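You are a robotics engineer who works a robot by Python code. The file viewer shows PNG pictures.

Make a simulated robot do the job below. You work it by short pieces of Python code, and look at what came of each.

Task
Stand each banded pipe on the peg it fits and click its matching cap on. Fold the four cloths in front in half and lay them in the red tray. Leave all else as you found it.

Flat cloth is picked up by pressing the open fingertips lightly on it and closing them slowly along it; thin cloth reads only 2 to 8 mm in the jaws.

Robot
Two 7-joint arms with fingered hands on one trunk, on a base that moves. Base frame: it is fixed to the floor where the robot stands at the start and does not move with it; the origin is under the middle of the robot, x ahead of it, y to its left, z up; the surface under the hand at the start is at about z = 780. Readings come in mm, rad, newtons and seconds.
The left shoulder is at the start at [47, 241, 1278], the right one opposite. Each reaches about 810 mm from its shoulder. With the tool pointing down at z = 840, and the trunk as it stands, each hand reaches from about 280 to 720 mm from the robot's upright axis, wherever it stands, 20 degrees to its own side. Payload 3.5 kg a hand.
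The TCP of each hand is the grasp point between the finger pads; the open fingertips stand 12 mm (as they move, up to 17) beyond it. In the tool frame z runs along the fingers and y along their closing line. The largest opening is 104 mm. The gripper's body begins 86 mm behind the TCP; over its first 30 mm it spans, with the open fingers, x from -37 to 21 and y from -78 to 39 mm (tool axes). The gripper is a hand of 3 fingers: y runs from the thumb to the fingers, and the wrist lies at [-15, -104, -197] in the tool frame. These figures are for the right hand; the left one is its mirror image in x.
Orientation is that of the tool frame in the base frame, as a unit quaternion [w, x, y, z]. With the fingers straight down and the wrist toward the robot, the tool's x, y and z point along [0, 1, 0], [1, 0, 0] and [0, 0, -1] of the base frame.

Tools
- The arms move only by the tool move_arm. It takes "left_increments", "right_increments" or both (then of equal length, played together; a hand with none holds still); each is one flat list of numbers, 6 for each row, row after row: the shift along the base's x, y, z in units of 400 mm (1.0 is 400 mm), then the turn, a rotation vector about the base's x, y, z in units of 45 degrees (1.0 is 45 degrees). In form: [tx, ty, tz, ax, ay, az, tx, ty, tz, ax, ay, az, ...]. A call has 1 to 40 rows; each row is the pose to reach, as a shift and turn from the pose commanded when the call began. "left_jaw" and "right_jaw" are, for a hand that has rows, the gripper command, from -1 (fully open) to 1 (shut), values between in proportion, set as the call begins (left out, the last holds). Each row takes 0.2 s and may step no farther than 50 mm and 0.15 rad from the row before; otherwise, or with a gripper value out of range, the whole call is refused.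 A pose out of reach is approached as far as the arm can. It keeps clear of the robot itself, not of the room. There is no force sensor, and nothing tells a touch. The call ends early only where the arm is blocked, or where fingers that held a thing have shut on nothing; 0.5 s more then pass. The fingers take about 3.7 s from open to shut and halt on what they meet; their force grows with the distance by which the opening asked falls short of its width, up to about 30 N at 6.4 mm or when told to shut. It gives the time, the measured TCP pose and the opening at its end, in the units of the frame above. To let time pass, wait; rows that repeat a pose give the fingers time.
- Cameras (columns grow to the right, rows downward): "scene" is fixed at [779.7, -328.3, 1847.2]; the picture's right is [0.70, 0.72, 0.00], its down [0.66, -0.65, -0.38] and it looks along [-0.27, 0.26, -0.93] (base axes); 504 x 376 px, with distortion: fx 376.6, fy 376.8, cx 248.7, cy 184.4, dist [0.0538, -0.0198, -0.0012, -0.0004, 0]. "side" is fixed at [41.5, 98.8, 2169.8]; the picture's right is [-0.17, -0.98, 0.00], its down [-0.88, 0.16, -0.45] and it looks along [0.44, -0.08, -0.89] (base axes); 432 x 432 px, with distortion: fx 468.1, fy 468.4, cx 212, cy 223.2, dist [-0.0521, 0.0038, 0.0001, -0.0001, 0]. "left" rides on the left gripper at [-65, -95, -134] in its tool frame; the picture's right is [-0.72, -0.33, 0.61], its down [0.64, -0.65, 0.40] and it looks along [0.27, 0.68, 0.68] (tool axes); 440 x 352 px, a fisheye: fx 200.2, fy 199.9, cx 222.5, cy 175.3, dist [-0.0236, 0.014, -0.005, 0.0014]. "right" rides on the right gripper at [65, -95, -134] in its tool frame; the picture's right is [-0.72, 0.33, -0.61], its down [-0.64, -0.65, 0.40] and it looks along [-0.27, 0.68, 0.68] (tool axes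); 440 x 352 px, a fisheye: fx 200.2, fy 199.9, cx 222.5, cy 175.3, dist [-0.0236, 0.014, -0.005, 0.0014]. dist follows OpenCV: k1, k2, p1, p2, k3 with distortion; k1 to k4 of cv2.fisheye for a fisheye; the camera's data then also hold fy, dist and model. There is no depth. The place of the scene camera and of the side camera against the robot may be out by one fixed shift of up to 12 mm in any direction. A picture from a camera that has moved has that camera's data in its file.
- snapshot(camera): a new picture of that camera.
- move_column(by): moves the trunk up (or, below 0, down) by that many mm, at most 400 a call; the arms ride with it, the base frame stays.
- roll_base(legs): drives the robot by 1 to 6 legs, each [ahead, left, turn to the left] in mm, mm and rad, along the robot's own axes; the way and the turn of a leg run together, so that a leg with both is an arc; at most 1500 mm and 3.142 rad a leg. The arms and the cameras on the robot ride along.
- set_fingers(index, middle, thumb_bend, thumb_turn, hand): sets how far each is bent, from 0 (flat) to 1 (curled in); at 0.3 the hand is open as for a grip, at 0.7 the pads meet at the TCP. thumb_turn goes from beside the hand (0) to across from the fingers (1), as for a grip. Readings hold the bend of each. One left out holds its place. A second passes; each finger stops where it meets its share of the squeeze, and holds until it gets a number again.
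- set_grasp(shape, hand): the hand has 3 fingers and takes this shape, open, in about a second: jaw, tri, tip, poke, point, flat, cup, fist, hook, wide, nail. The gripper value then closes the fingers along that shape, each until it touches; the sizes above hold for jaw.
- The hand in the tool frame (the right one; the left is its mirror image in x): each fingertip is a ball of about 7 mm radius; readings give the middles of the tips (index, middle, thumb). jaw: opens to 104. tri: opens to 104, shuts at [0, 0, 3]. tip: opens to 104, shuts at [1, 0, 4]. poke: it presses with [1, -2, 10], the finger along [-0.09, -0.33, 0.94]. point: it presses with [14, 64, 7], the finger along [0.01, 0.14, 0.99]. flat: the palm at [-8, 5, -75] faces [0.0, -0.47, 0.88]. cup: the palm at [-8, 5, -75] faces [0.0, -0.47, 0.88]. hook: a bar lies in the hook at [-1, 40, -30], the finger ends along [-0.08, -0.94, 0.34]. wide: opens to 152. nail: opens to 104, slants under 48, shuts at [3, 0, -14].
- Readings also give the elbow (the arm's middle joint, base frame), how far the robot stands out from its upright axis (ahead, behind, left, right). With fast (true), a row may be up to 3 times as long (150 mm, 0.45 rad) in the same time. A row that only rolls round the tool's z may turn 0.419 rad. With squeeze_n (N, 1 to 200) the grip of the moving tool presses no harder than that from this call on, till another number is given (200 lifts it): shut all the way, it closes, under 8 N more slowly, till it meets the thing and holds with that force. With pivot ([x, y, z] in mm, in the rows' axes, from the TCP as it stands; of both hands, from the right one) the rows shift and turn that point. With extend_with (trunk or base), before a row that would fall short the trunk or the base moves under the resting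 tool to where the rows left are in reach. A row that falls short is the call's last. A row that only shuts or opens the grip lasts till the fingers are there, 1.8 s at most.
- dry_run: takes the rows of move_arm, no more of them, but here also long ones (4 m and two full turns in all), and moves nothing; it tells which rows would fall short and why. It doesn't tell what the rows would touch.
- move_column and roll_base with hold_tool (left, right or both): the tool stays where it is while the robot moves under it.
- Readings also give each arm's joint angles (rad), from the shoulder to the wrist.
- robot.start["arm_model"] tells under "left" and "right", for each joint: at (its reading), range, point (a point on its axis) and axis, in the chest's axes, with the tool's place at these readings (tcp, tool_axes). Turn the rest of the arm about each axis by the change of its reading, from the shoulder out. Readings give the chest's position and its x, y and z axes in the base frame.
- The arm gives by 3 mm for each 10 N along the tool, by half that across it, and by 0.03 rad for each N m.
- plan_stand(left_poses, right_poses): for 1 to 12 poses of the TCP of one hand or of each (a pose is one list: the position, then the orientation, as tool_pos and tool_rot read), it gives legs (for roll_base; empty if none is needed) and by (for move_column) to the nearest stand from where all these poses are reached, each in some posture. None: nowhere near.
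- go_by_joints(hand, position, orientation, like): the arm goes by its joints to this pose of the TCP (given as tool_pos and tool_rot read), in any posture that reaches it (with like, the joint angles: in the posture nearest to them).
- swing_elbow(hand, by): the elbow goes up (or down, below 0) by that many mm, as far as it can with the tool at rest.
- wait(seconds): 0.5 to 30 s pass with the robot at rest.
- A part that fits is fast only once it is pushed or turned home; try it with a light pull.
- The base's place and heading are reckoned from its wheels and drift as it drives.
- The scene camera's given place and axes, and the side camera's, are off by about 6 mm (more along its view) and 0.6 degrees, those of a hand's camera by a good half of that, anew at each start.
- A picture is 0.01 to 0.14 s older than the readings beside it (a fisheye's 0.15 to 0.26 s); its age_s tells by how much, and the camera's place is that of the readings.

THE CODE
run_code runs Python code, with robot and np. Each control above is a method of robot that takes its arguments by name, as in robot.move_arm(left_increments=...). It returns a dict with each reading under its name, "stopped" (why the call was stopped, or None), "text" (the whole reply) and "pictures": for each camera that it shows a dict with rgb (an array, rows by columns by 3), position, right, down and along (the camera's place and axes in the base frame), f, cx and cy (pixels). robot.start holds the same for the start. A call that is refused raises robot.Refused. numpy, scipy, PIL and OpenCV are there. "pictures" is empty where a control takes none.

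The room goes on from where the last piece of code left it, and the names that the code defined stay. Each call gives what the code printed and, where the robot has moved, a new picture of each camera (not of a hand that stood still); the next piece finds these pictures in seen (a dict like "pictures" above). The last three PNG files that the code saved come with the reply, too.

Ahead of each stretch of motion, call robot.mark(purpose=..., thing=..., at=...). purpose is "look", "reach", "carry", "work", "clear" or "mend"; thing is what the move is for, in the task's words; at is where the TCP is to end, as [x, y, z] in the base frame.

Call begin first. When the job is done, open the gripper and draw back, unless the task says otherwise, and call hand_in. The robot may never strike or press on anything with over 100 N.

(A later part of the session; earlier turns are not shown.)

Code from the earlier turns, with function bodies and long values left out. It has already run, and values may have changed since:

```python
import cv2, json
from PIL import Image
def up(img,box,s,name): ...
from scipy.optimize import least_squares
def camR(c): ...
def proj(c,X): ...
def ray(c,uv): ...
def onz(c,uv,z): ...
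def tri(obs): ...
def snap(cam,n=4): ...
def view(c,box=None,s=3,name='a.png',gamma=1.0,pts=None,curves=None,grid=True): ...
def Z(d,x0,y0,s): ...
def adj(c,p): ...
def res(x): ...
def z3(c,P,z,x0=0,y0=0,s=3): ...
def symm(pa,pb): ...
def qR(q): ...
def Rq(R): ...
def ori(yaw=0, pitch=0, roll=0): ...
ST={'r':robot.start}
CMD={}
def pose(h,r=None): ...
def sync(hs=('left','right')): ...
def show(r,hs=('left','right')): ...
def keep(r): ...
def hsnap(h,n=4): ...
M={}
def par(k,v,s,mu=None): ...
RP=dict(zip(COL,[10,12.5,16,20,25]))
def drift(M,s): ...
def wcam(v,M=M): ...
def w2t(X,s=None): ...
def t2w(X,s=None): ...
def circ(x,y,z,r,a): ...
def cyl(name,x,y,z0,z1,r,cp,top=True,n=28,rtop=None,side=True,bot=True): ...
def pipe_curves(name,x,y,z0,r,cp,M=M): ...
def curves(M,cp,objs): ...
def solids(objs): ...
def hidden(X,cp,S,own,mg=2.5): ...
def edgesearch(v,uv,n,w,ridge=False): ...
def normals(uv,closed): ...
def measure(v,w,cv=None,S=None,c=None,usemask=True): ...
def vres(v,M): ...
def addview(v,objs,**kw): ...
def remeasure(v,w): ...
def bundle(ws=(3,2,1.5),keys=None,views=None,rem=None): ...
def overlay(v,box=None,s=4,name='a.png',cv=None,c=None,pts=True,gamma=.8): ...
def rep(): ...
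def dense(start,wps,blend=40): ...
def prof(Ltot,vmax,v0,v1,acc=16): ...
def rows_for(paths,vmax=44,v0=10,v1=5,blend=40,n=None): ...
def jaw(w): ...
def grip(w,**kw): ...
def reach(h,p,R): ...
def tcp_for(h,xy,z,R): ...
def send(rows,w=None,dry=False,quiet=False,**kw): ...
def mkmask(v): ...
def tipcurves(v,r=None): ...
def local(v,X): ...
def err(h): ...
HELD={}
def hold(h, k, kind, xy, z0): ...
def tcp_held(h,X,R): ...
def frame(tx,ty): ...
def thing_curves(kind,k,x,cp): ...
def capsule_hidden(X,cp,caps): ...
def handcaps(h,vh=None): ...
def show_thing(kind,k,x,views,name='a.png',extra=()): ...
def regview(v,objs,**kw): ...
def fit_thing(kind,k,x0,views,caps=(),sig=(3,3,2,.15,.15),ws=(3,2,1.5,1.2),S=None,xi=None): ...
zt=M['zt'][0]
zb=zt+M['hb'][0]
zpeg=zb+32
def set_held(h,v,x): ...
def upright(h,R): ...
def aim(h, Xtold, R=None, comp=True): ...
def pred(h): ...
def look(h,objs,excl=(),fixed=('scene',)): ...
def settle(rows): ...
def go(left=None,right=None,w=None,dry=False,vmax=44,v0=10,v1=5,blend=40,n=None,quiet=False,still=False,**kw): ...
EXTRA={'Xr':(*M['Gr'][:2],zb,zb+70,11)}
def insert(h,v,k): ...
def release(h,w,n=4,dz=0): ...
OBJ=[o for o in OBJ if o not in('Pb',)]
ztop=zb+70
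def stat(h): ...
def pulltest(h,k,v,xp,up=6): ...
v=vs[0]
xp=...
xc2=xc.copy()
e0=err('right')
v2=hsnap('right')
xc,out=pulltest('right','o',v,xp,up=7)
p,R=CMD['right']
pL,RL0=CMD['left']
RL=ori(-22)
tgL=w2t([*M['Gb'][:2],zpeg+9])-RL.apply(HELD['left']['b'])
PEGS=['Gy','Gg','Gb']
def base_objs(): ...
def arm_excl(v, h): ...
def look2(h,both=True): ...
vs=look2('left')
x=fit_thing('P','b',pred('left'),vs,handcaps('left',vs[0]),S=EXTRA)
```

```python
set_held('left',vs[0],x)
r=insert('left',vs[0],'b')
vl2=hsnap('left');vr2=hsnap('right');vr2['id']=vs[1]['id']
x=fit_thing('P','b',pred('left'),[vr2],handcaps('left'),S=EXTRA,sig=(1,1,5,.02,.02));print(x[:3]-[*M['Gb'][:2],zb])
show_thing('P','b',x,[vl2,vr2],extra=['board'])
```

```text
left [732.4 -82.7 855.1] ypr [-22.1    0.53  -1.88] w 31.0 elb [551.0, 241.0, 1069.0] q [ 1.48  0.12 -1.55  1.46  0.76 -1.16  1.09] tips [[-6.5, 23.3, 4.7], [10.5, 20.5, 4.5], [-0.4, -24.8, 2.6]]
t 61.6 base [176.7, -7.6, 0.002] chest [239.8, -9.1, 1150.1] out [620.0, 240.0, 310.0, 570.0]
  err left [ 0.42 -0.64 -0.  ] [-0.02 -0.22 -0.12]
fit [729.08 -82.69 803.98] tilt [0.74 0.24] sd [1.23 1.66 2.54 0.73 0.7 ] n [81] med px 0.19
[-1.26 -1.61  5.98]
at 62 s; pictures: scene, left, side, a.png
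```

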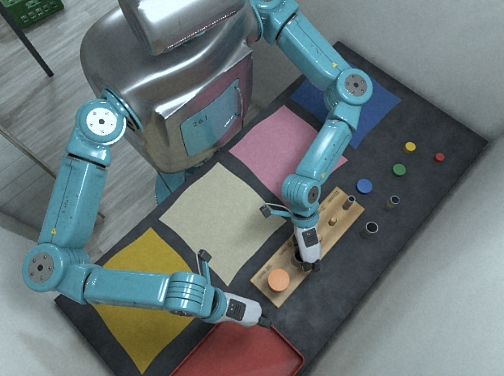

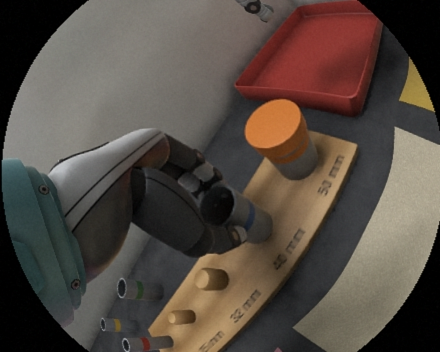

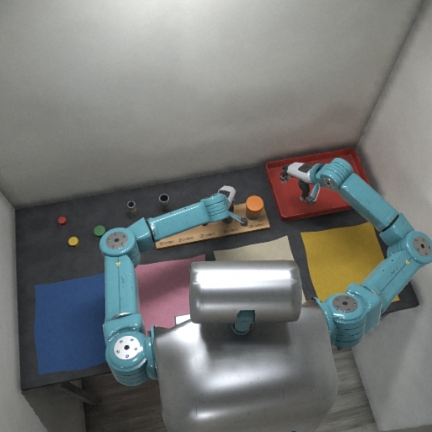

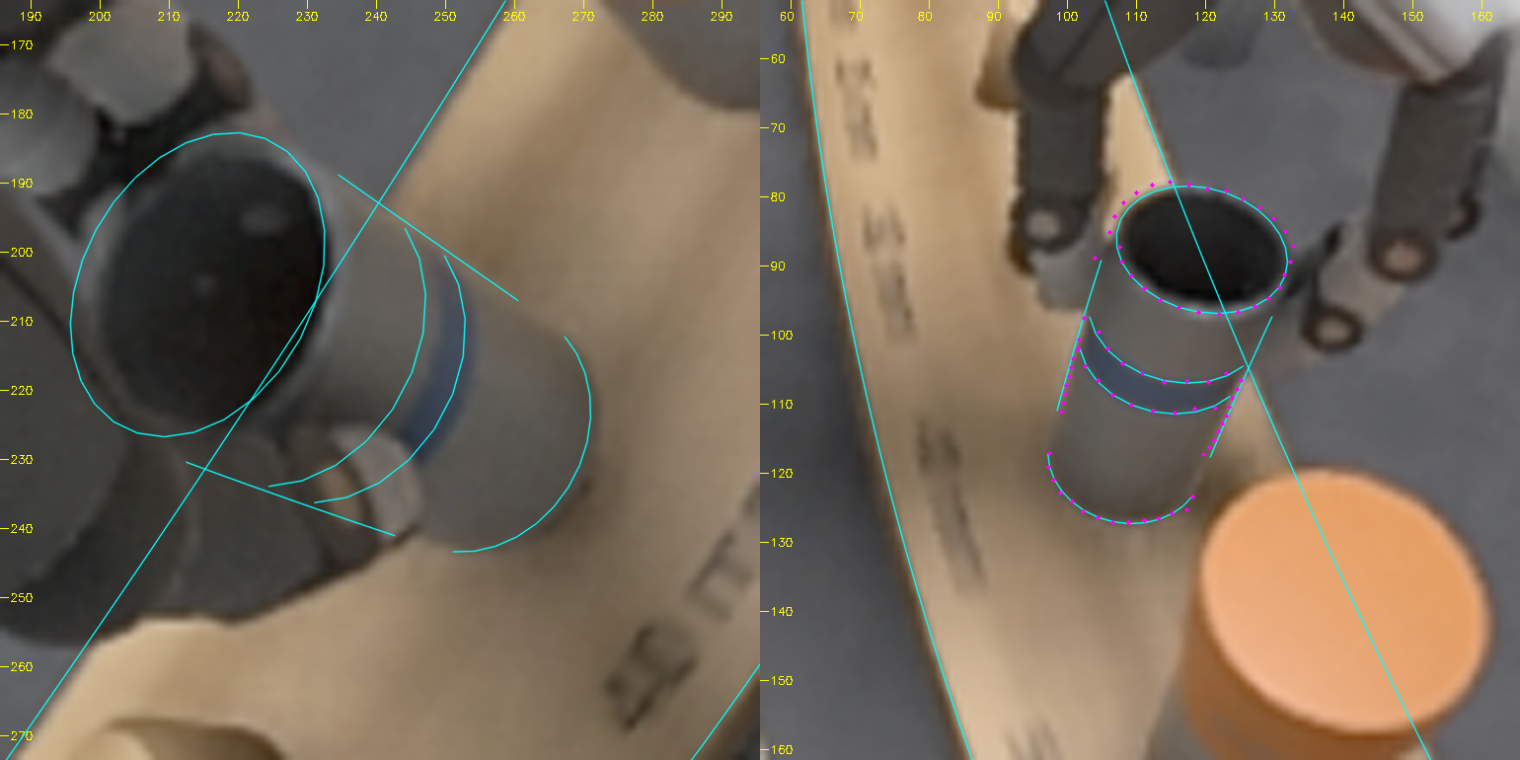

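```python
NAME=dict(r='red',y='yellow',g='green',b='blue',o='orange')
def fetch(h,kind,k,yaw,wopen,zsafe=912,sq=30):
    p,R=CMD[h];Rn=ori(yaw);o=kind+k
    z=zt+9.5 if kind=='C' else zt+53
    pt=tcp_for(h,M[o],z,Rn)-[.4,-.2,0]
    robot.mark(purpose='reach',thing=NAME[k]+(' cap' if kind=='C' else '-banded pipe'),at=pt.tolist())
    go(**{h:[(np.r_[p[:2],max(zsafe,p[2]+36)],R),(np.r_[pt[:2],zsafe],Rn),(pt,Rn)]},w={h:wopen},v0=8,v1=2,blend=24)
    r=grip({h:0},squeeze_n=sq)
    hold(h,k,kind,w2t([*M[o][:2],zt])[:2],zt);OBJ.remove(o);return r
def bring(h,yaw,zsafe,gap=7):
    H=HELD[h];k=H['k'];p,R=CMD[h];Rn=ori(yaw)
    z=(ztop if H['kind']=='C' else zpeg)+gap
    pt=w2t([*M['G'+k][:2],z])-Rn.apply(H['b'])-[.4,-.2,0]
    robot.mark(purpose='carry',thing=NAME[k]+(' cap' if H['kind']=='C' else '-banded pipe'),at=(pt-[0,0,gap+(14 if H['kind']=='C' else 32)]).tolist())
    go(**{h:[(np.r_[p[:2],zsafe],R),(np.r_[pt[:2],zsafe],Rn),(pt,Rn)]},v0=6,v1=3,blend=24);keep(robot.wait(seconds=.5))
def lookcap(h):
    global vs,xc,xp
    k=HELD[h]['k'];vs=look2(h);hc=handcaps(h,vs[0]);oth={n:s for n,s in EXTRA.items() if n!='X'+k}
    xc=fit_thing('C',k,pred(h),vs,hc,sig=(2,2,1.5,.06,.06),S=oth)
    xp=fit_thing('P',k,np.r_[M['G'+k][:2],zb,0,0],vs,hc,sig=(.6,.6,.05,.002,.002),S={**oth,'cap':(*xc[:2],xc[2],xc[2]+17,M['C'+k][2])},ws=(2,1.5,1.2))
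    show_thing('P',k,xp,vs,extra=['board']);show_thing('C',k,xc,vs,'b.png');print('pipe-peg',xp[:2]-M['G'+k][:2],'cap-pipe',xc[:3]-xp[:3]-[0,0,70])
p,R=CMD['left']
robot.mark(purpose='clear',thing='blue-banded pipe',at=(p+[0,0,50]).tolist())
release('left',50,4,-.5);PEGS.remove('Gb');EXTRA['Xb']=(*M['Gb'][:2],zb,zb+70,21)
fetch('left','C','b',-20,60)
v_=hsnap('left');overlay({**v_,'objs':['Cb','board']},(160,140,320,300),5,'c.png')
```

```text
open 49.1
left [719.3 220.5 793.3] ypr [-19.95  -0.09   0.07] w 58.7 elb [437.0, 462.0, 1065.0] q [ 1.31  0.96 -1.52  1.82  0.8  -0.81  0.76] tips [[-6.7, 37.2, 4.3], [11.8, 37.6, 3.1], [-0.5, -37.7, 2.7]]
t 66.9 base [176.7, -7.6, 0.002] chest [239.7, -9.1, 1150.3] out [620.0, 240.0, 540.0, 570.0]
  err left [-0.2  -0.83 -0.18] [0.09 0.07 0.05]
left [719.3 220.7 793.5] ypr [-19.95  -0.09   0.07] w 32.8 elb [437.0, 462.0, 1065.0] q [ 1.31  0.96 -1.52  1.82  0.8  -0.81  0.76] tips [[-7.1, 23.9, 4.6], [10.6, 25.0, 3.3], [0.2, -27.4, 3.2]]
t 68.6 base [176.7, -7.6, 0.002] chest [239.7, -9.1, 1150.3] out [620.0, 240.0, 540.0, 570.0]
  err left [-0.2  -0.63  0.02] [0.09 0.07 0.05]
at 69 s; pictures: scene, left, side, c.png
```

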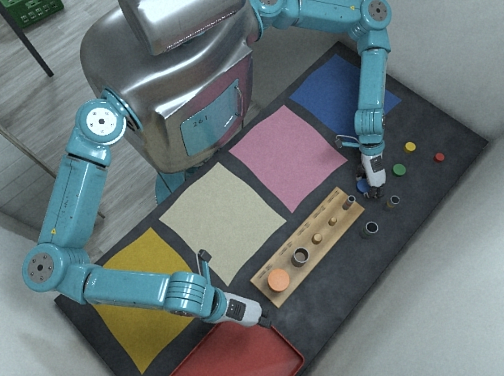

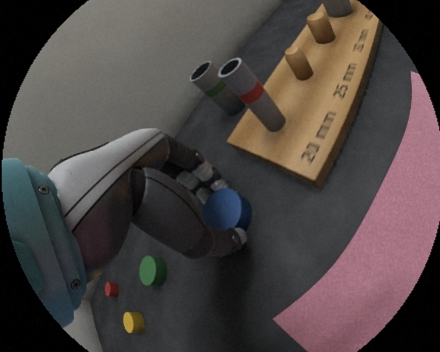

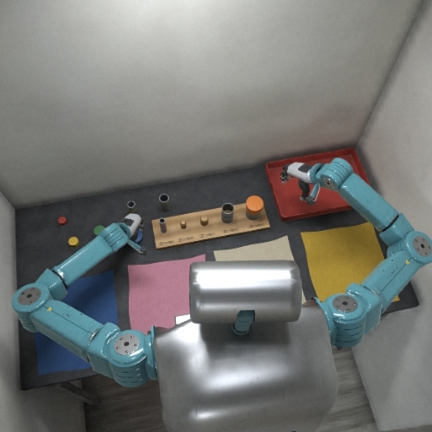

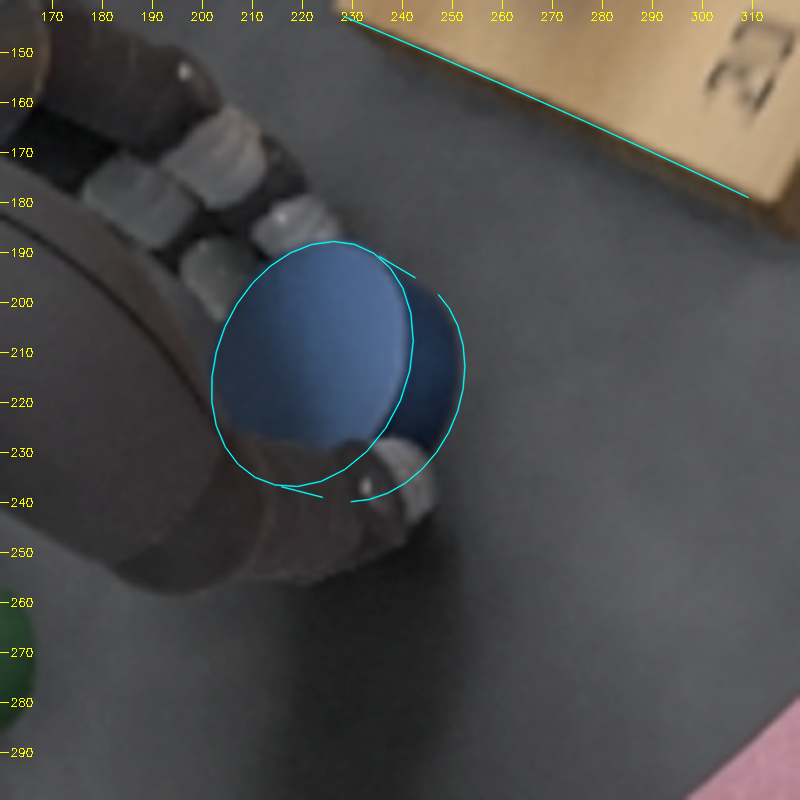

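```python
bring('left',-22,916);lookcap('left')
```

```text
left [730.4 -84.4 888.4] ypr [-22.18  -0.06  -0.1 ] w 32.4 elb [556.0, 236.0, 1088.0] q [ 1.55  0.11 -1.52  1.48  0.82 -1.24  1.07] tips [[-4.8, 24.7, 4.5], [11.2, 23.9, 4.3], [-0.6, -27.2, 3.0]]
t 71.9 base [176.7, -7.6, 0.002] chest [239.7, -9.1, 1150.1] out [620.0, 240.0, 310.0, 570.0]
  err left [ 0.22 -1.   -0.11] [-0.06  0.09 -0.17]
median res px [0.08]
view corr [ 0.05  0.02 -0.02 -0.06  0.61  0.33]
median res px [0.08]
view corr [-0.01  0.03  0.01 -0.23  0.06 -0.02]
fit [730.03 -80.78 874.63] tilt [11.72 -5.  ] sd [0.82 0.69 0.91 4.93 4.01] n [12, 33] med px 0.12
fit [730.32 -82.03 798.  ] tilt [-0.01 -0.02] sd [0.24 0.27 0.1  0.22 0.22] n [55, 71] med px 0.16
pipe-peg [-0.02 -0.95] cap-pipe [-0.29  1.24  6.63]
at 72 s; pictures: scene, left, side, a.png, b.png
```

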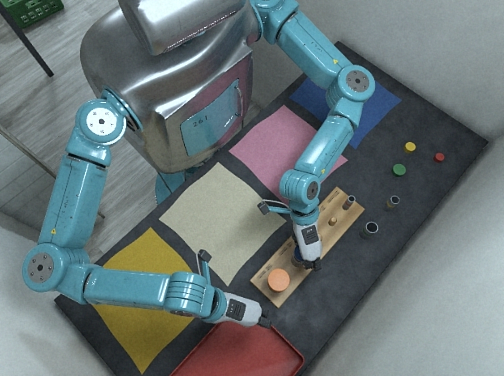

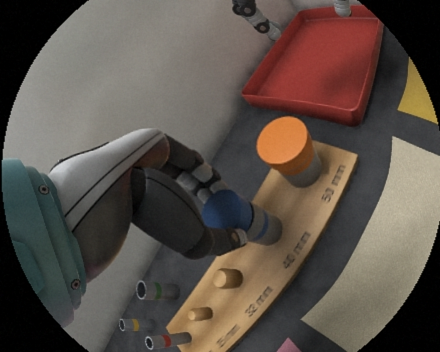

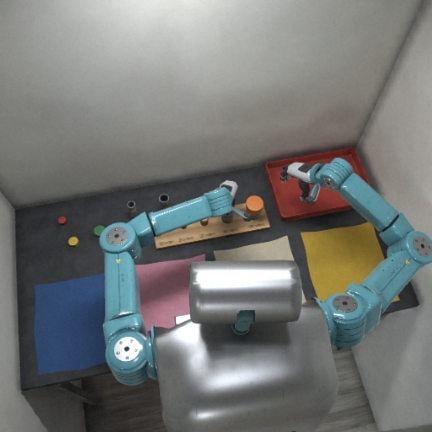

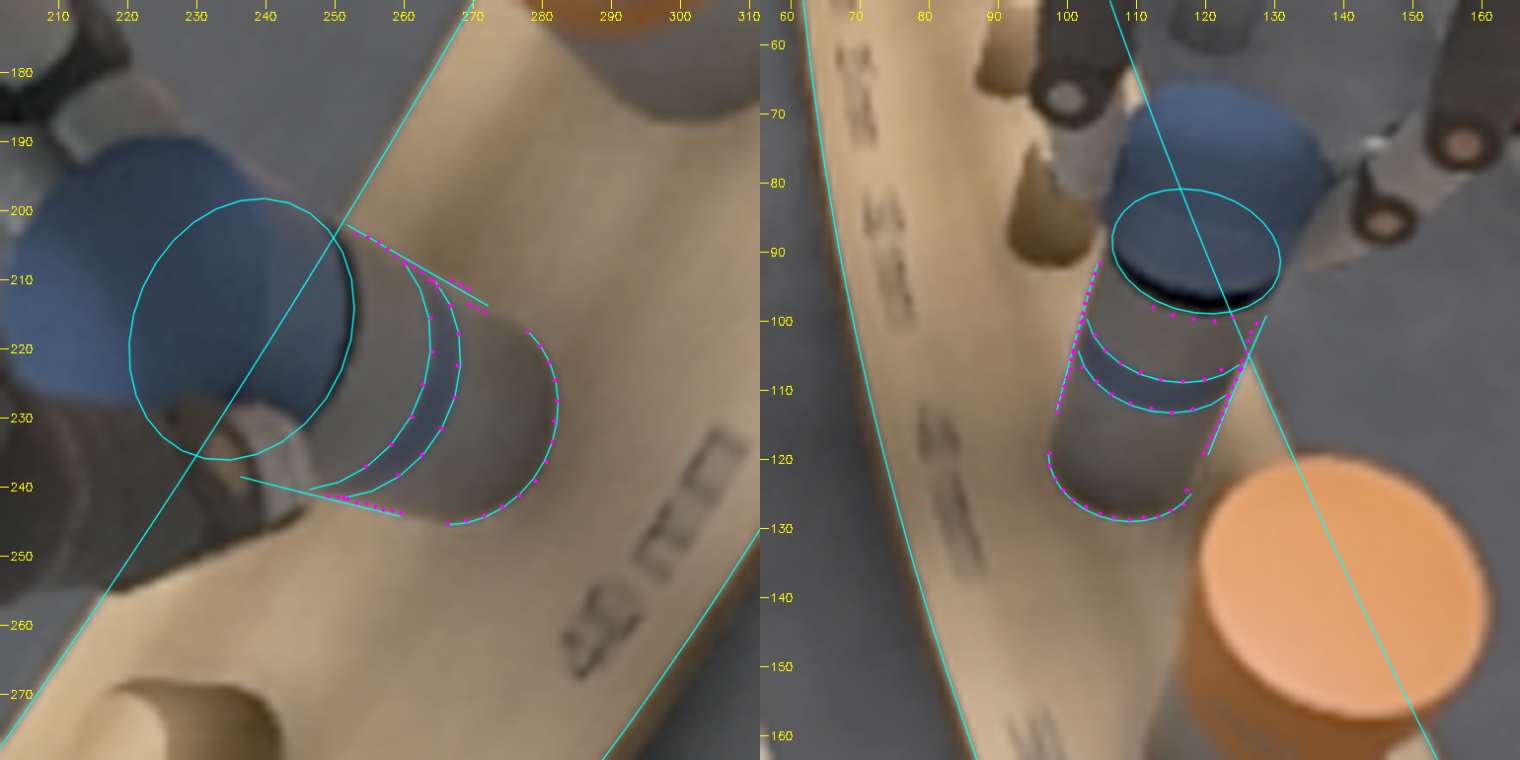

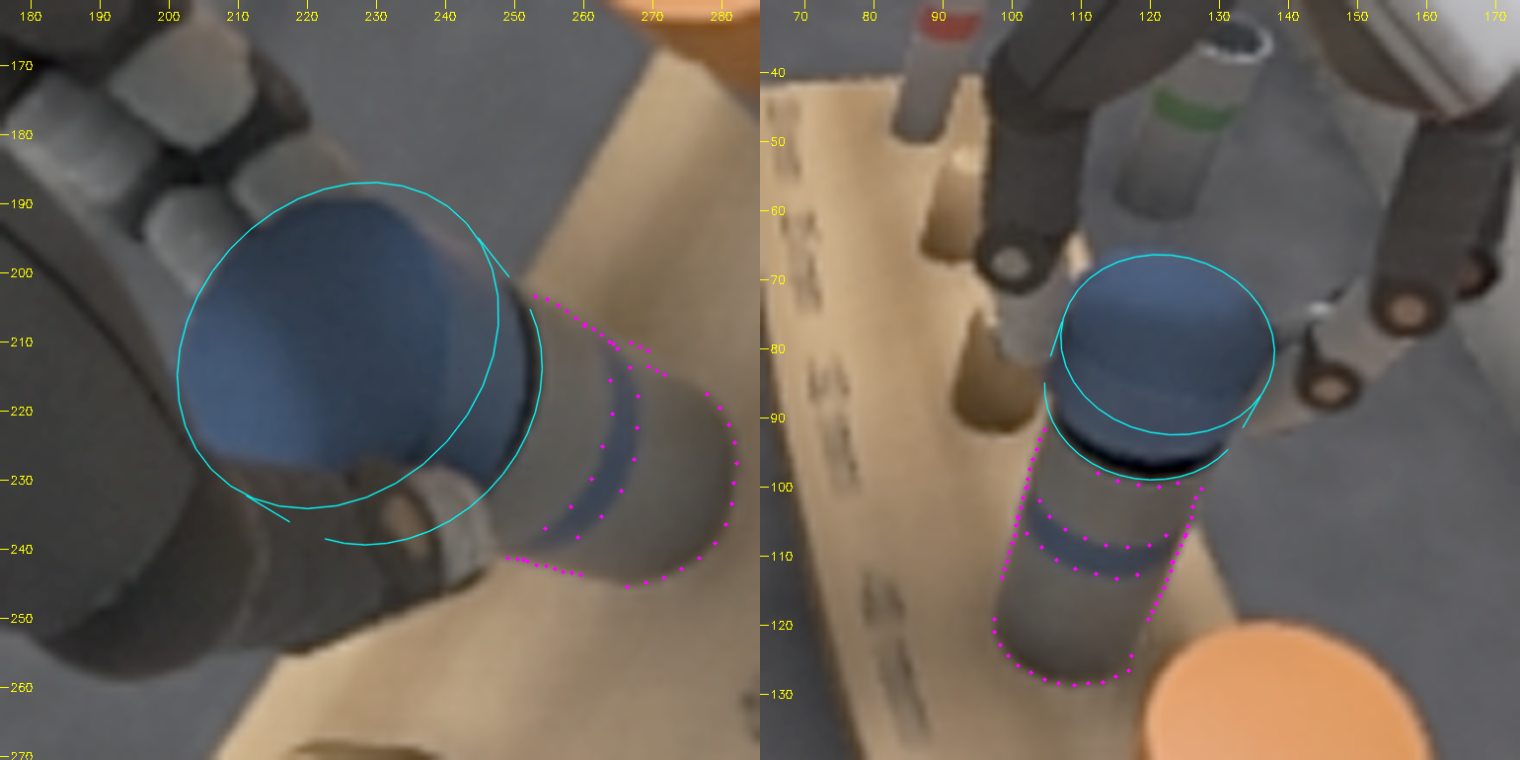

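```python
def chroma(v,k):
    f=v['f32'];R_,G_,B_=f[...,0],f[...,1],f[...,2];s=f.mean(-1)+12
    c={'b':B_-R_,'g':G_-(R_+B_)/2,'r':R_-(G_*1.5-B_*.5),'y':(R_+G_)/2-B_,'o':R_-B_}[k]
    return c*1.0+c/s*60
def fit_cap(k,x0,views,caps,sig=(2,2,1.5,.06,.06),S=None,ws=(2.5,2,1.5,1.2),useband=False):
    x0=np.array(x0,float);x=x0.copy();cs=[wcam(v) for v in views];vc=[{'f32':np.repeat(chroma(v,k)[...,None],3,2)} for v in views]
    for w in ws:
        Es=[]
        for v,vv,c in zip(views,vc,cs):
            cv=thing_curves('C',k,x,c['position']);E={};uc=proj(c,x[:3]+[0,0,8])[0]
            for n,X in cv.items():
                uv=proj(c,X);nn=normals(uv,n.endswith('top'));mm,g,sg=edgesearch(vv,uv,nn,w)
                inward=np.sign(((uc-uv)*nn).sum(1));ok=(g>6)&(sg==inward)
                if n.endswith('top'):
                    an=np.linspace(0,2*np.pi,len(X),endpoint=False);near=np.cos(an)>.35;m2,g2,s2=edgesearch(v,uv,nn,w)
                    mm[near]=m2[near];g[near]=g2[near]*2;ok[near]=g2[near]>2.5
                ok&=~capsule_hidden(X,c['position'],caps)
                if S: ok&=~hidden(X,c['position'],S,'Gx')
                E[n]=(np.where(ok)[0],mm[ok],nn[ok],np.clip(g[ok]/25,.3,1))
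            Es.append(E)
        def f(x):
            r=[(x-x0)/np.array(sig)]
            for c,E in zip(cs,Es):
                cv=thing_curves('C',k,x,c['position'])
                for n,(i,mm,nn,wt) in E.items():
                    if len(i): r.append(((proj(c,cv[n][i])-mm)*nn).sum(1)*wt/.3)
            return np.concatenate(r)
        s=least_squares(f,x,loss='cauchy',f_scale=max(1,w*.8),x_scale=[1,1,1,.02,.02]);x=s.x
    sd=np.sqrt(np.diag(np.linalg.pinv(s.jac.T@s.jac)))*2
    print('cap',x[:3],'tilt',np.degrees(x[3:]),'sd',sd*[1,1,1,57,57],'n',[sum(len(e[0]) for e in E.values()) for E in Es],'med px',round(np.median(abs(s.fun[5:]))*.3,2))
    for v,E in zip(views,Es): v['HE']=np.concatenate([e[1] for e in E.values()])
    return x
def handcaps(h,vh=None):
    p,R=pose(h);T=np.array(ST['r'][h+'_fingertips']);f=lambda t:t2w(p+R.apply(t))
    if vh is not None:
        c2=adj(vh,M['m_'+h]);c=wcam(vh);f=lambda t:((p+R.apply(t)-c2['position'])@camR(c2).T)@camR(c)+c['position']
    o=[]
    for t in T[:2]: o+= [(f(t+[0,3,0]),f(t+[0,20,-22]),6),(f(t+[0,20,-22]),f([t[0],28,-75]),10)]
    t=T[2];o+=[(f(t+[0,-1,0]),f(t+[0,-8,-18]),8),(f(t+[0,-10,-22]),f(t+[0,-16,-45]),10),(f(t+[0,-12,-55]),f([0,-28,-95]),18)]
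    return o
print(pred('left'))
xc=fit_cap('b',pred('left'),vs,handcaps('left',vs[0]));show_thing('C','b',xc,vs,'b.png');print(xc[:3]-xp[:3]-[0,0,70])
```

```text
[729.96 -81.69 874.78  -0.     0.  ]
cap [729.31 -79.5  875.01] tilt [ 7.66 -1.16] sd [0.56 0.42 0.64 2.09 1.43] n [27, 46] med px 0.17
[-1.02  2.52  7.01]
at 72 s; pictures: b.png
```

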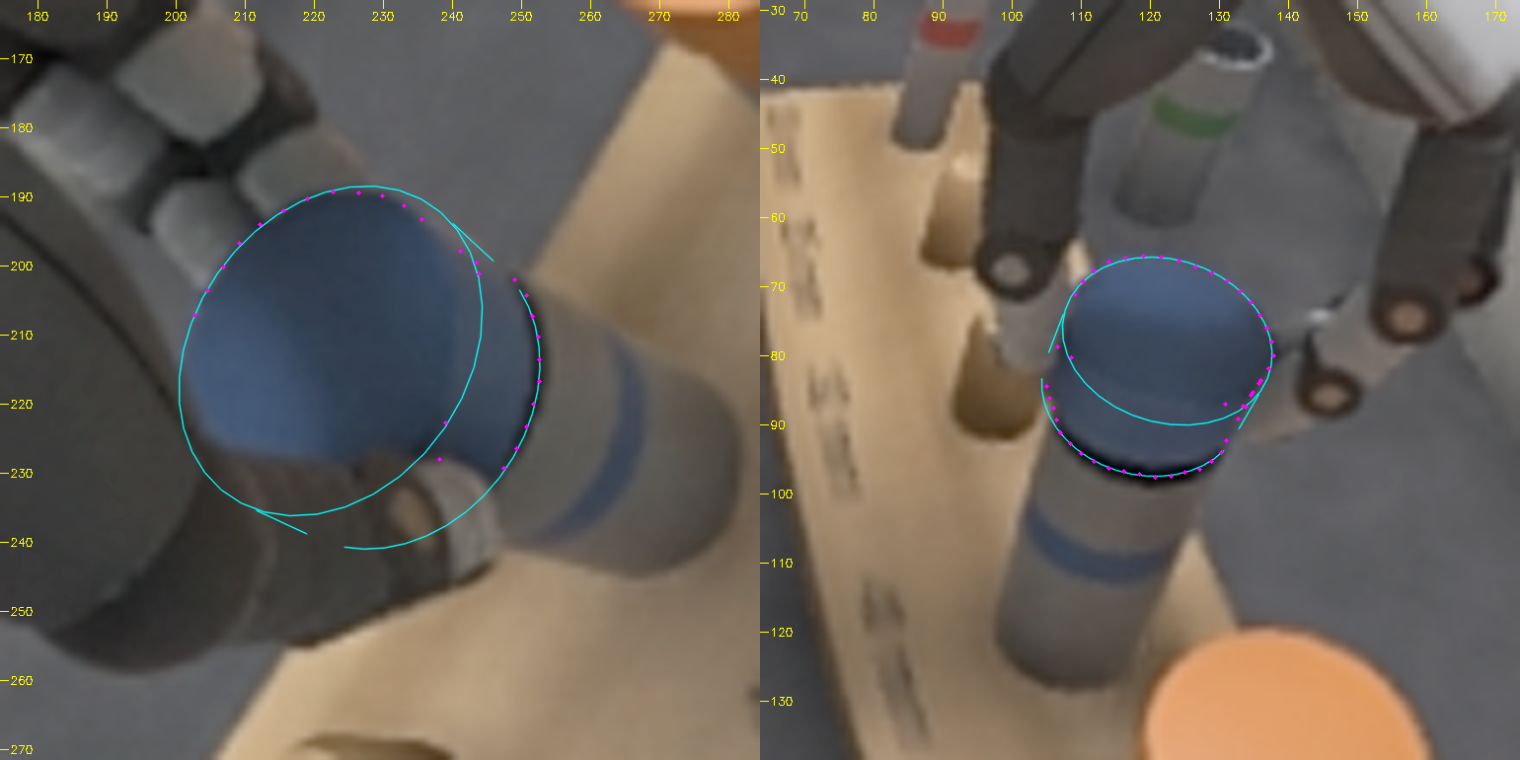

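```python
def contrast(v,k,x,box,s=9):
    x0,y0,x1,y1=box;f=v['f32'][y0:y1,x0:x1];lo,hi=np.percentile(f,1),np.percentile(f,80)
    im=np.zeros_like(v['rgb']);im[y0:y1,x0:x1]=np.clip((f-lo)/(hi-lo)*255,0,255);c=wcam(v)
    cs=[proj(c,np.r_[X,X[:1]] if n.endswith('top') else X) for n,X in thing_curves('C',k,x,c['position']).items()]
    pts=np.vstack([q[::2] for q in cs])
    return view(im,box,s,None,1,pts=pts)
x=fit_cap('b',pred('left'),vs,handcaps('left',vs[0]),sig=(2,2,1.5,.003,.003))
a=[contrast(v_,'b',np.r_[M['Cb'][:2],zt,0,0],(195,180,259,244),8),contrast(vs[0],'b',x,(195,180,259,244),8),contrast(vs[1],'b',x,(90,50,154,114),8)]
Image.fromarray(np.hstack(a)).save('a.png');print(x[:3]-xp[:3]-[0,0,70])
```

```text
cap [728.46 -79.7  875.97] tilt [-0.12  0.01] sd [0.55 0.26 0.51 0.36 0.34] n [35, 51] med px 0.29
[-1.87  2.33  7.97]
at 72 s; pictures: a.png
```

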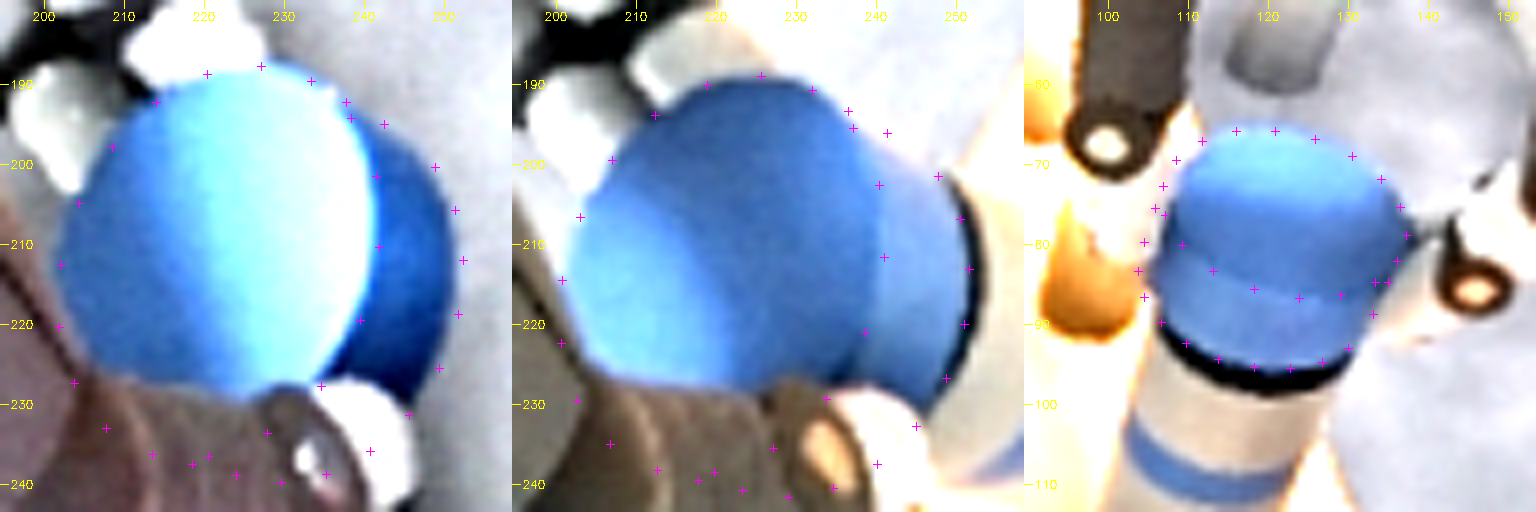

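```python
def press(h,xcap,xy,depth=25):
    global e0,p,R
    k=HELD[h]['k'];v=vs[0];set_held(h,v,xcap)
    p,R=aim(h,local(v,[*xy,ztop+2]));e0=err(h)
    robot.mark(purpose='work',thing=NAME[k]+' cap',at=(p-[0,0,16]).tolist())
    go(**{h:[(p,R),(p+[0,0,-10],R)]},vmax=4,v0=3,v1=3,blend=1);stat(h)
    if (err(h)-e0)[2]>2: print('NOT ENGAGED');return False
    go(**{h:[(p+[0,0,-2-depth],R)]},vmax=4,v0=3,v1=1.5,still=True);stat(h);return True
def pulltest(h,up=7):
    k=HELD[h]['k'];p,R=CMD[h];z=pose(h)[0][2]
    go(**{h:[(np.r_[p[:2],z+up-e0[2]],R)]},vmax=6,v0=4,v1=3);keep(robot.wait(seconds=.5));stat(h)
    rows=[]
    for v in vs:
        v2=hsnap(v['cam']);v2['id']=v['id'];c=wcam(v2);u=proj(c,[*xp[:2],zb+40])[0].astype(int);ims=[]
        for z0 in(zb,zb+up-1):
            cs=[proj(c,X) for n,X in thing_curves('P',k,np.r_[xp[:2],z0,0,0],c['position']).items() if 'b' in n.split('.')[1]]
            x0,y0=max(u[0]-40,0),max(u[1]-36,0);ims.append(view(v2,(x0,y0,x0+80,y0+72),8,None,.7,curves=cs))
        rows.append(np.hstack(ims))
    Image.fromarray(np.vstack(rows)).save('a.png')
if press('left',np.array([729.0,-79.8,875.7,0,0]),[730.3,-81.7]): pulltest('left')
```

```text
left [731.9 -85.2 872.9] ypr [-22.18  -0.06  -0.1 ] w 32.0 elb [554.0, 234.0, 1079.0] q [ 1.52  0.1  -1.53  1.46  0.79 -1.22  1.07] tips [[-4.8, 24.7, 4.5], [11.4, 24.4, 4.4], [0.5, -27.2, 2.2]]
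t 73.7 base [176.7, -7.6, 0.002] chest [239.8, -9.1, 1150.1] out [620.0, 240.0, 300.0, 570.0]
  err left [0.42 0.12 0.09] [-0.11  0.08 -0.18]
   depth of rim by arm 7.3 give [0.4  0.92 0.31]
left [732.2 -86.1 865.8] ypr [-22.02   0.35  -0.1 ] w 32.8 elb [553.0, 233.0, 1074.0] q [ 1.5   0.1  -1.54  1.45  0.76 -1.2   1.08] tips [[-6.3, 23.2, 4.3], [10.9, 23.8, 3.6], [1.2, -28.5, 3.0]]
t 75.1 base [176.7, -7.6, 0.002] chest [238.3, -8.6, 1150.4] out [620.0, 240.0, 300.0, 570.0]
  err left [ 0.72 -0.78  9.99] [-0.27 -0.3  -0.02]
   depth of rim by arm 14.4 give [ 0.7   0.02 10.21]
left [731.7 -85.6 872.7] ypr [-22.17  -0.1    0.06] w 32.6 elb [554.0, 233.0, 1081.0] q [ 1.53  0.1  -1.54  1.46  0.79 -1.21  1.08] tips [[-6.3, 23.2, 4.3], [11.3, 23.8, 4.1], [0.1, -27.0, 3.1]]
t 76.2 base [176.7, -7.6, 0.002] chest [239.8, -9.1, 1150.3] out [620.0, 240.0, 300.0, 570.0]
  err left [ 0.22 -0.28 -0.31] [ 0.05  0.05 -0.18]
   depth of rim by arm 7.2 give [0.2  0.72 0.2 ]
at 77 s; pictures: scene, left, side, a.png
```

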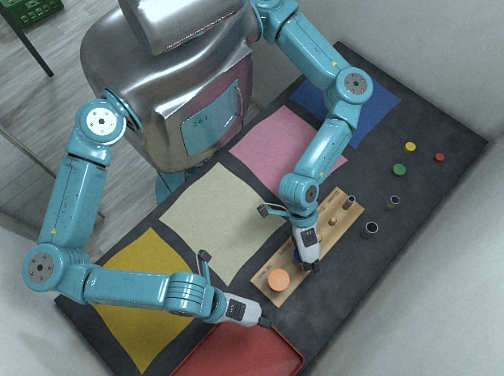

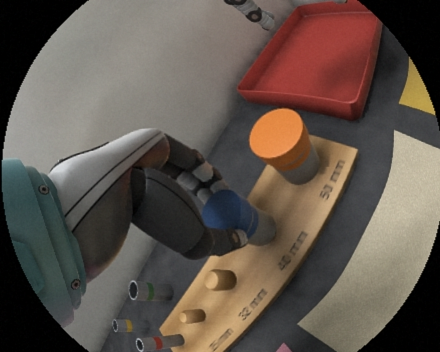

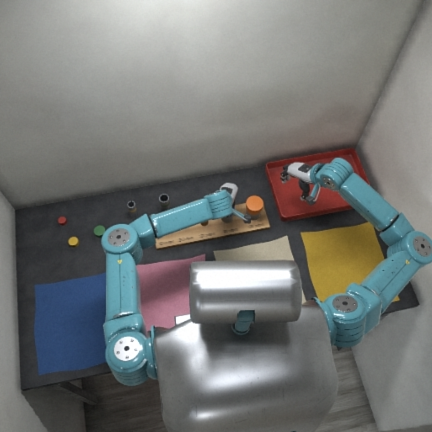

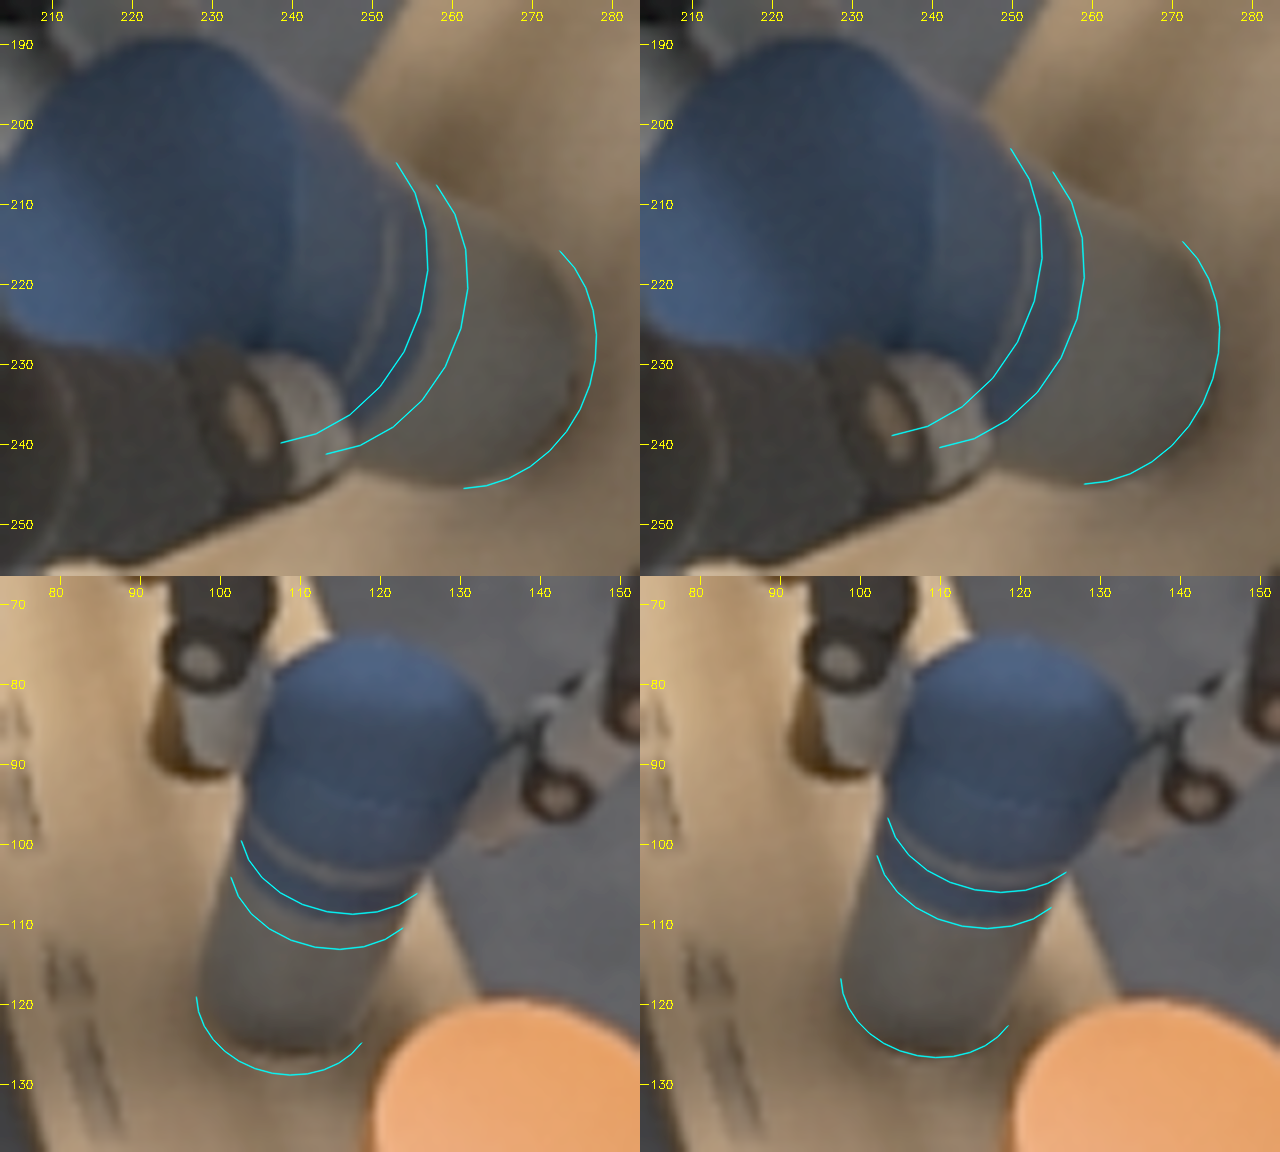

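```python
def finish_cap(h,w,down=6.8):
    k=HELD[h]['k'];p,R=CMD[h]
    robot.mark(purpose='clear',thing=NAME[k]+' cap',at=(p+[0,0,40]).tolist())
    go(**{h:[(p+[0,0,-down],R)]},vmax=4,v0=3,v1=2,quiet=True);print('set down',err(h))
    release(h,w,4);EXTRA['X'+k]=(*M['G'+k][:2],zb,zb+74,RP[k]+3)
def lookpipe(h):
    global vs,x
    k=HELD[h]['k'];vs=look2(h)
    x=fit_thing('P',k,pred(h),vs,handcaps(h,vs[0]),S=EXTRA,ws=(4,3,2,1.5,1.2))
    show_thing('P',k,x,vs,extra=['G'+k,'board']);print('pipe-peg',x[:3]-[*M['G'+k][:2],zpeg])
finish_cap('left',52)
fetch('left','P','g',-15,50,sq=14)
bring('left',-15,912,gap=9);lookpipe('left')
```

```text
set down [-0.08 -0.58  0.89]
open 52.4
left [813.1 112.7 836.7] ypr [-15.11  -0.16  -0.02] w 49.7 elb [525.0, 355.0, 1070.0] q [ 1.46  0.51 -1.5   1.42  0.88 -0.98  0.81] tips [[-6.2, 31.8, 4.1], [11.3, 32.3, 4.3], [-0.6, -33.0, 3.2]]
t 81.9 base [176.7, -7.6, 0.002] chest [239.7, -9.1, 1150.2] out [710.0, 240.0, 430.0, 570.0]
  err left [ 0.05  0.13 -0.28] [ 0.02  0.16 -0.11]
left [813.  112.5 836.8] ypr [-15.11  -0.16  -0.02] w 22.0 elb [525.0, 355.0, 1070.0] q [ 1.46  0.51 -1.5   1.42  0.88 -0.98  0.81] tips [[-6.7, 16.9, 3.9], [11.5, 17.1, 4.0], [-0.4, -22.3, 3.5]]
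t 83.8 base [176.7, -7.6, 0.002] chest [239.7, -9.1, 1150.2] out [700.0, 240.0, 430.0, 570.0]
  err left [-0.05 -0.07 -0.18] [ 0.02  0.16 -0.11]
left [727.9  -6.5 895.5] ypr [-15.11  -0.16  -0.02] w 22.0 elb [548.0, 303.0, 1092.0] q [ 1.56  0.33 -1.51  1.71  0.8  -1.32  1.18] tips [[-5.7, 16.8, 3.7], [11.5, 17.1, 4.0], [-0.4, -22.3, 3.5]]
t 86.1 base [176.7, -7.6, 0.002] chest [240.2, -9.1, 1149.5] out [620.0, 240.0, 370.0, 570.0]
  err left [ 0.21 -0.39 -0.31] [ 0.02  0.16 -0.11]
median res px [0.09]
view corr [ 0.03 -0.02  0.   -0.08  0.57  0.27]
median res px [0.08]
view corr [-0.    0.03  0.01 -0.3   0.    0.04]
fit [726.72  -1.2  839.64] tilt [ 1.98 -1.13] sd [0.42 0.38 0.41 0.52 0.41] n [54, 82] med px 0.12
pipe-peg [-0.84  3.06  9.65]
at 87 s; pictures: scene, left, side, a.png
```

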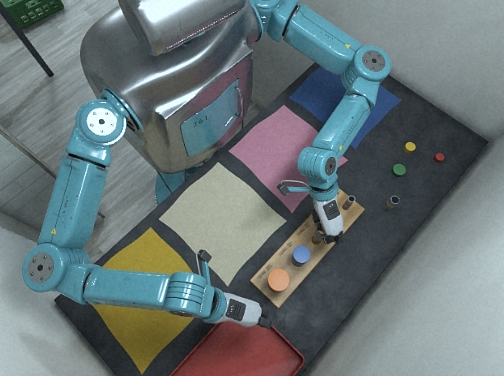

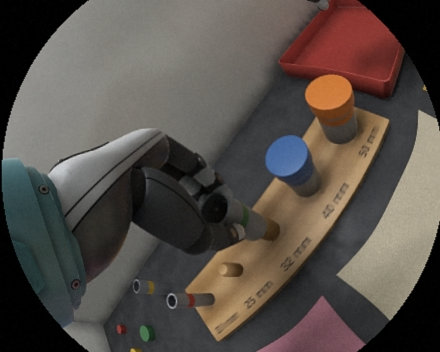

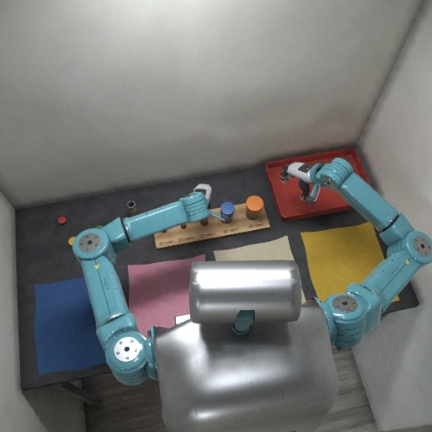

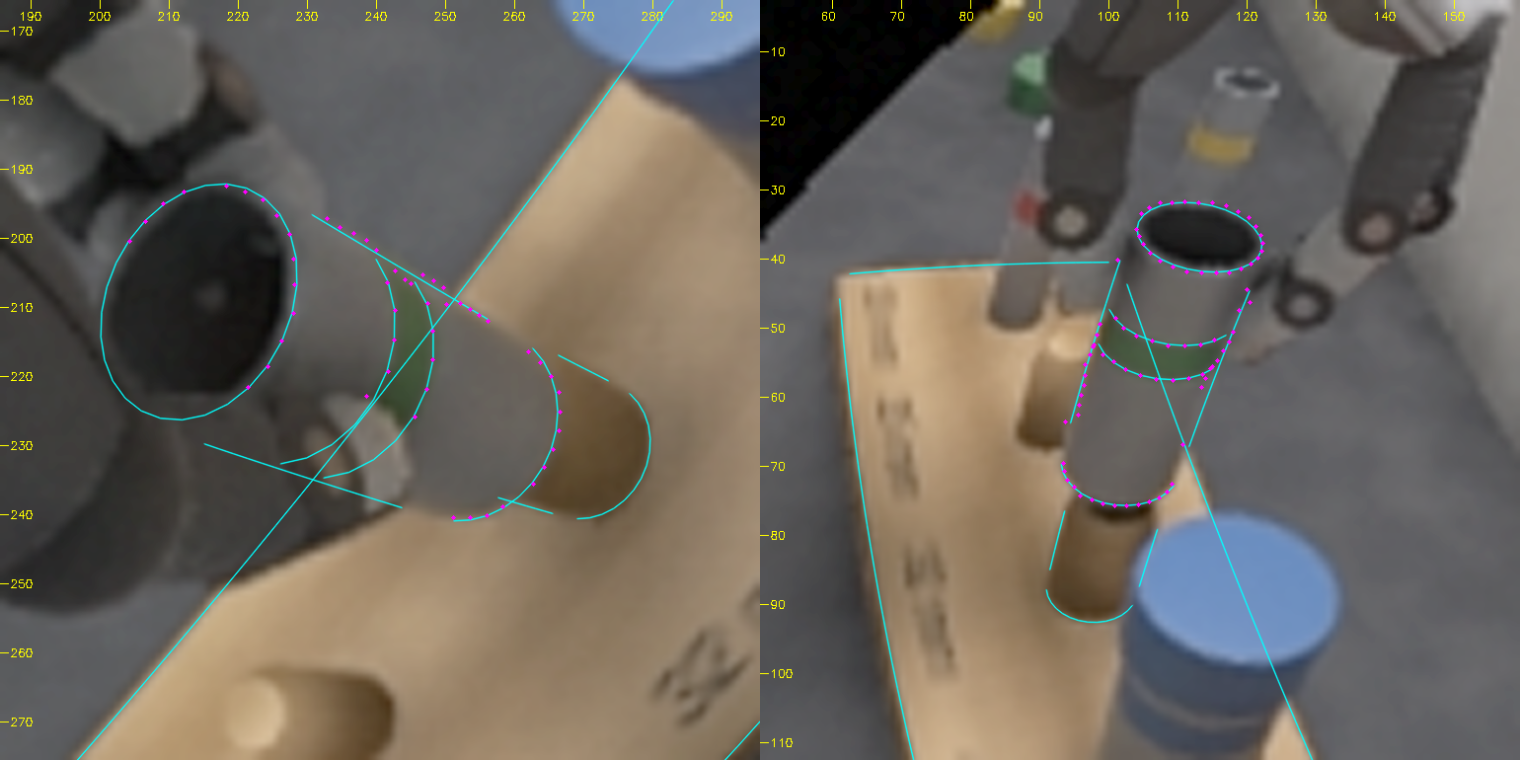

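```python
def place_pipe(h,w):
    k=HELD[h]['k'];set_held(h,vs[0],x);e=err(h);insert(h,vs[0],k)
    v2=hsnap(vs[1]['cam']);v2['id']=vs[1]['id']
    xx=fit_thing('P',k,np.r_[M['G'+k][:2],zb+3,0,0],[v2],handcaps(h),S=EXTRA,sig=(.7,.7,5,.02,.02));print('bottom over board (lagging picture)',xx[2]-zb)
    show_thing('P',k,xx,[hsnap(h),v2],'c.png',extra=['board'])
    if (err(h)-e)[2]>2.2 or xx[2]-zb>8: raise RuntimeError('not down')
    robot.mark(purpose='clear',thing=NAME[k]+'-banded pipe',at=(CMD[h][0]+[0,0,50]).tolist())
    release(h,w,4,-.5);PEGS.remove('G'+k);EXTRA['X'+k]=(*M['G'+k][:2],zb,zb+70,RP[k]+1)
def lookcap(h):
    global vs,xc,xp
    k=HELD[h]['k'];vs=look2(h);hc=handcaps(h,vs[0]);oth={n:s for n,s in EXTRA.items() if n!='X'+k}
    xf=fit_cap(k,pred(h),vs,hc,S=oth);xc=fit_cap(k,pred(h),vs,hc,sig=(2,2,1.5,.004,.004),S=oth)
    xp=fit_thing('P',k,np.r_[M['G'+k][:2],zb,0,0],vs,hc,sig=(.6,.6,.05,.002,.002),S={**oth,'cap':(*xc[:2],xc[2],xc[2]+17,M['C'+k][2])},ws=(2,1.5,1.2))
    show_thing('P',k,xp,vs,extra=['board']);rows=[]
    for xx in(xc,xf):
        ims=[]
        for v in vs:
            u=proj(wcam(v),xc[:3]+[0,0,8])[0].astype(int);hw=30 if v is vs[0] else 20;x0,y0=max(u[0]-hw,0),max(u[1]-hw,0)
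            ims.append(contrast(v,k,xx,(x0,y0,x0+2*hw,y0+2*hw),300//hw))
        rows.append(np.hstack(ims))
    Image.fromarray(np.vstack(rows)).save('b.png')
    print('pred',pred(h),'pipe-peg',xp[:2]-M['G'+k][:2],'cap-pipe',xc[:3]-xp[:3]-[0,0,70])
place_pipe('left',42)
fetch('left','C','g',-8,54)
bring('left',-15,916);lookcap('left')
```

```text
left [729.8  -7.8 854.4] ypr [-15.13  -0.8   -1.99] w 22.0 elb [543.0, 303.0, 1067.1] q [ 1.47  0.33 -1.53  1.66  0.75 -1.23  1.18] tips [[-7.0, 17.4, 4.4], [11.5, 17.1, 4.0], [-0.4, -22.3, 3.5]]
t 88.4 base [176.7, -7.6, 0.002] chest [239.9, -9.1, 1149.6] out [620.0, 240.0, 370.0, 570.0]
  err left [ 0.14 -0.54 -0.07] [ 0.26  0.12 -0.11]
fit [725.72 -12.59 809.56] tilt [ 0.07 -1.32] sd [1.16 3.22 2.89 1.01 0.94] n [79] med px 0.16
bottom over board (lagging picture) 11.565136855566834
Traceback (most recent call last):
  File "code40", line 24, in <module>
    place_pipe('left',42)
    ~~~~~~~~~~^^^^^^^^^^^
  File "code40", line 7, in place_pipe
    if (err(h)-e)[2]>2.2 or xx[2]-zb>8: raise RuntimeError('not down')
                                        ^^^^^^^^^^^^^^^^^^^^^^^^^^^^^^
RuntimeError: not down
at 88 s; pictures: scene, left, side, c.png
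```

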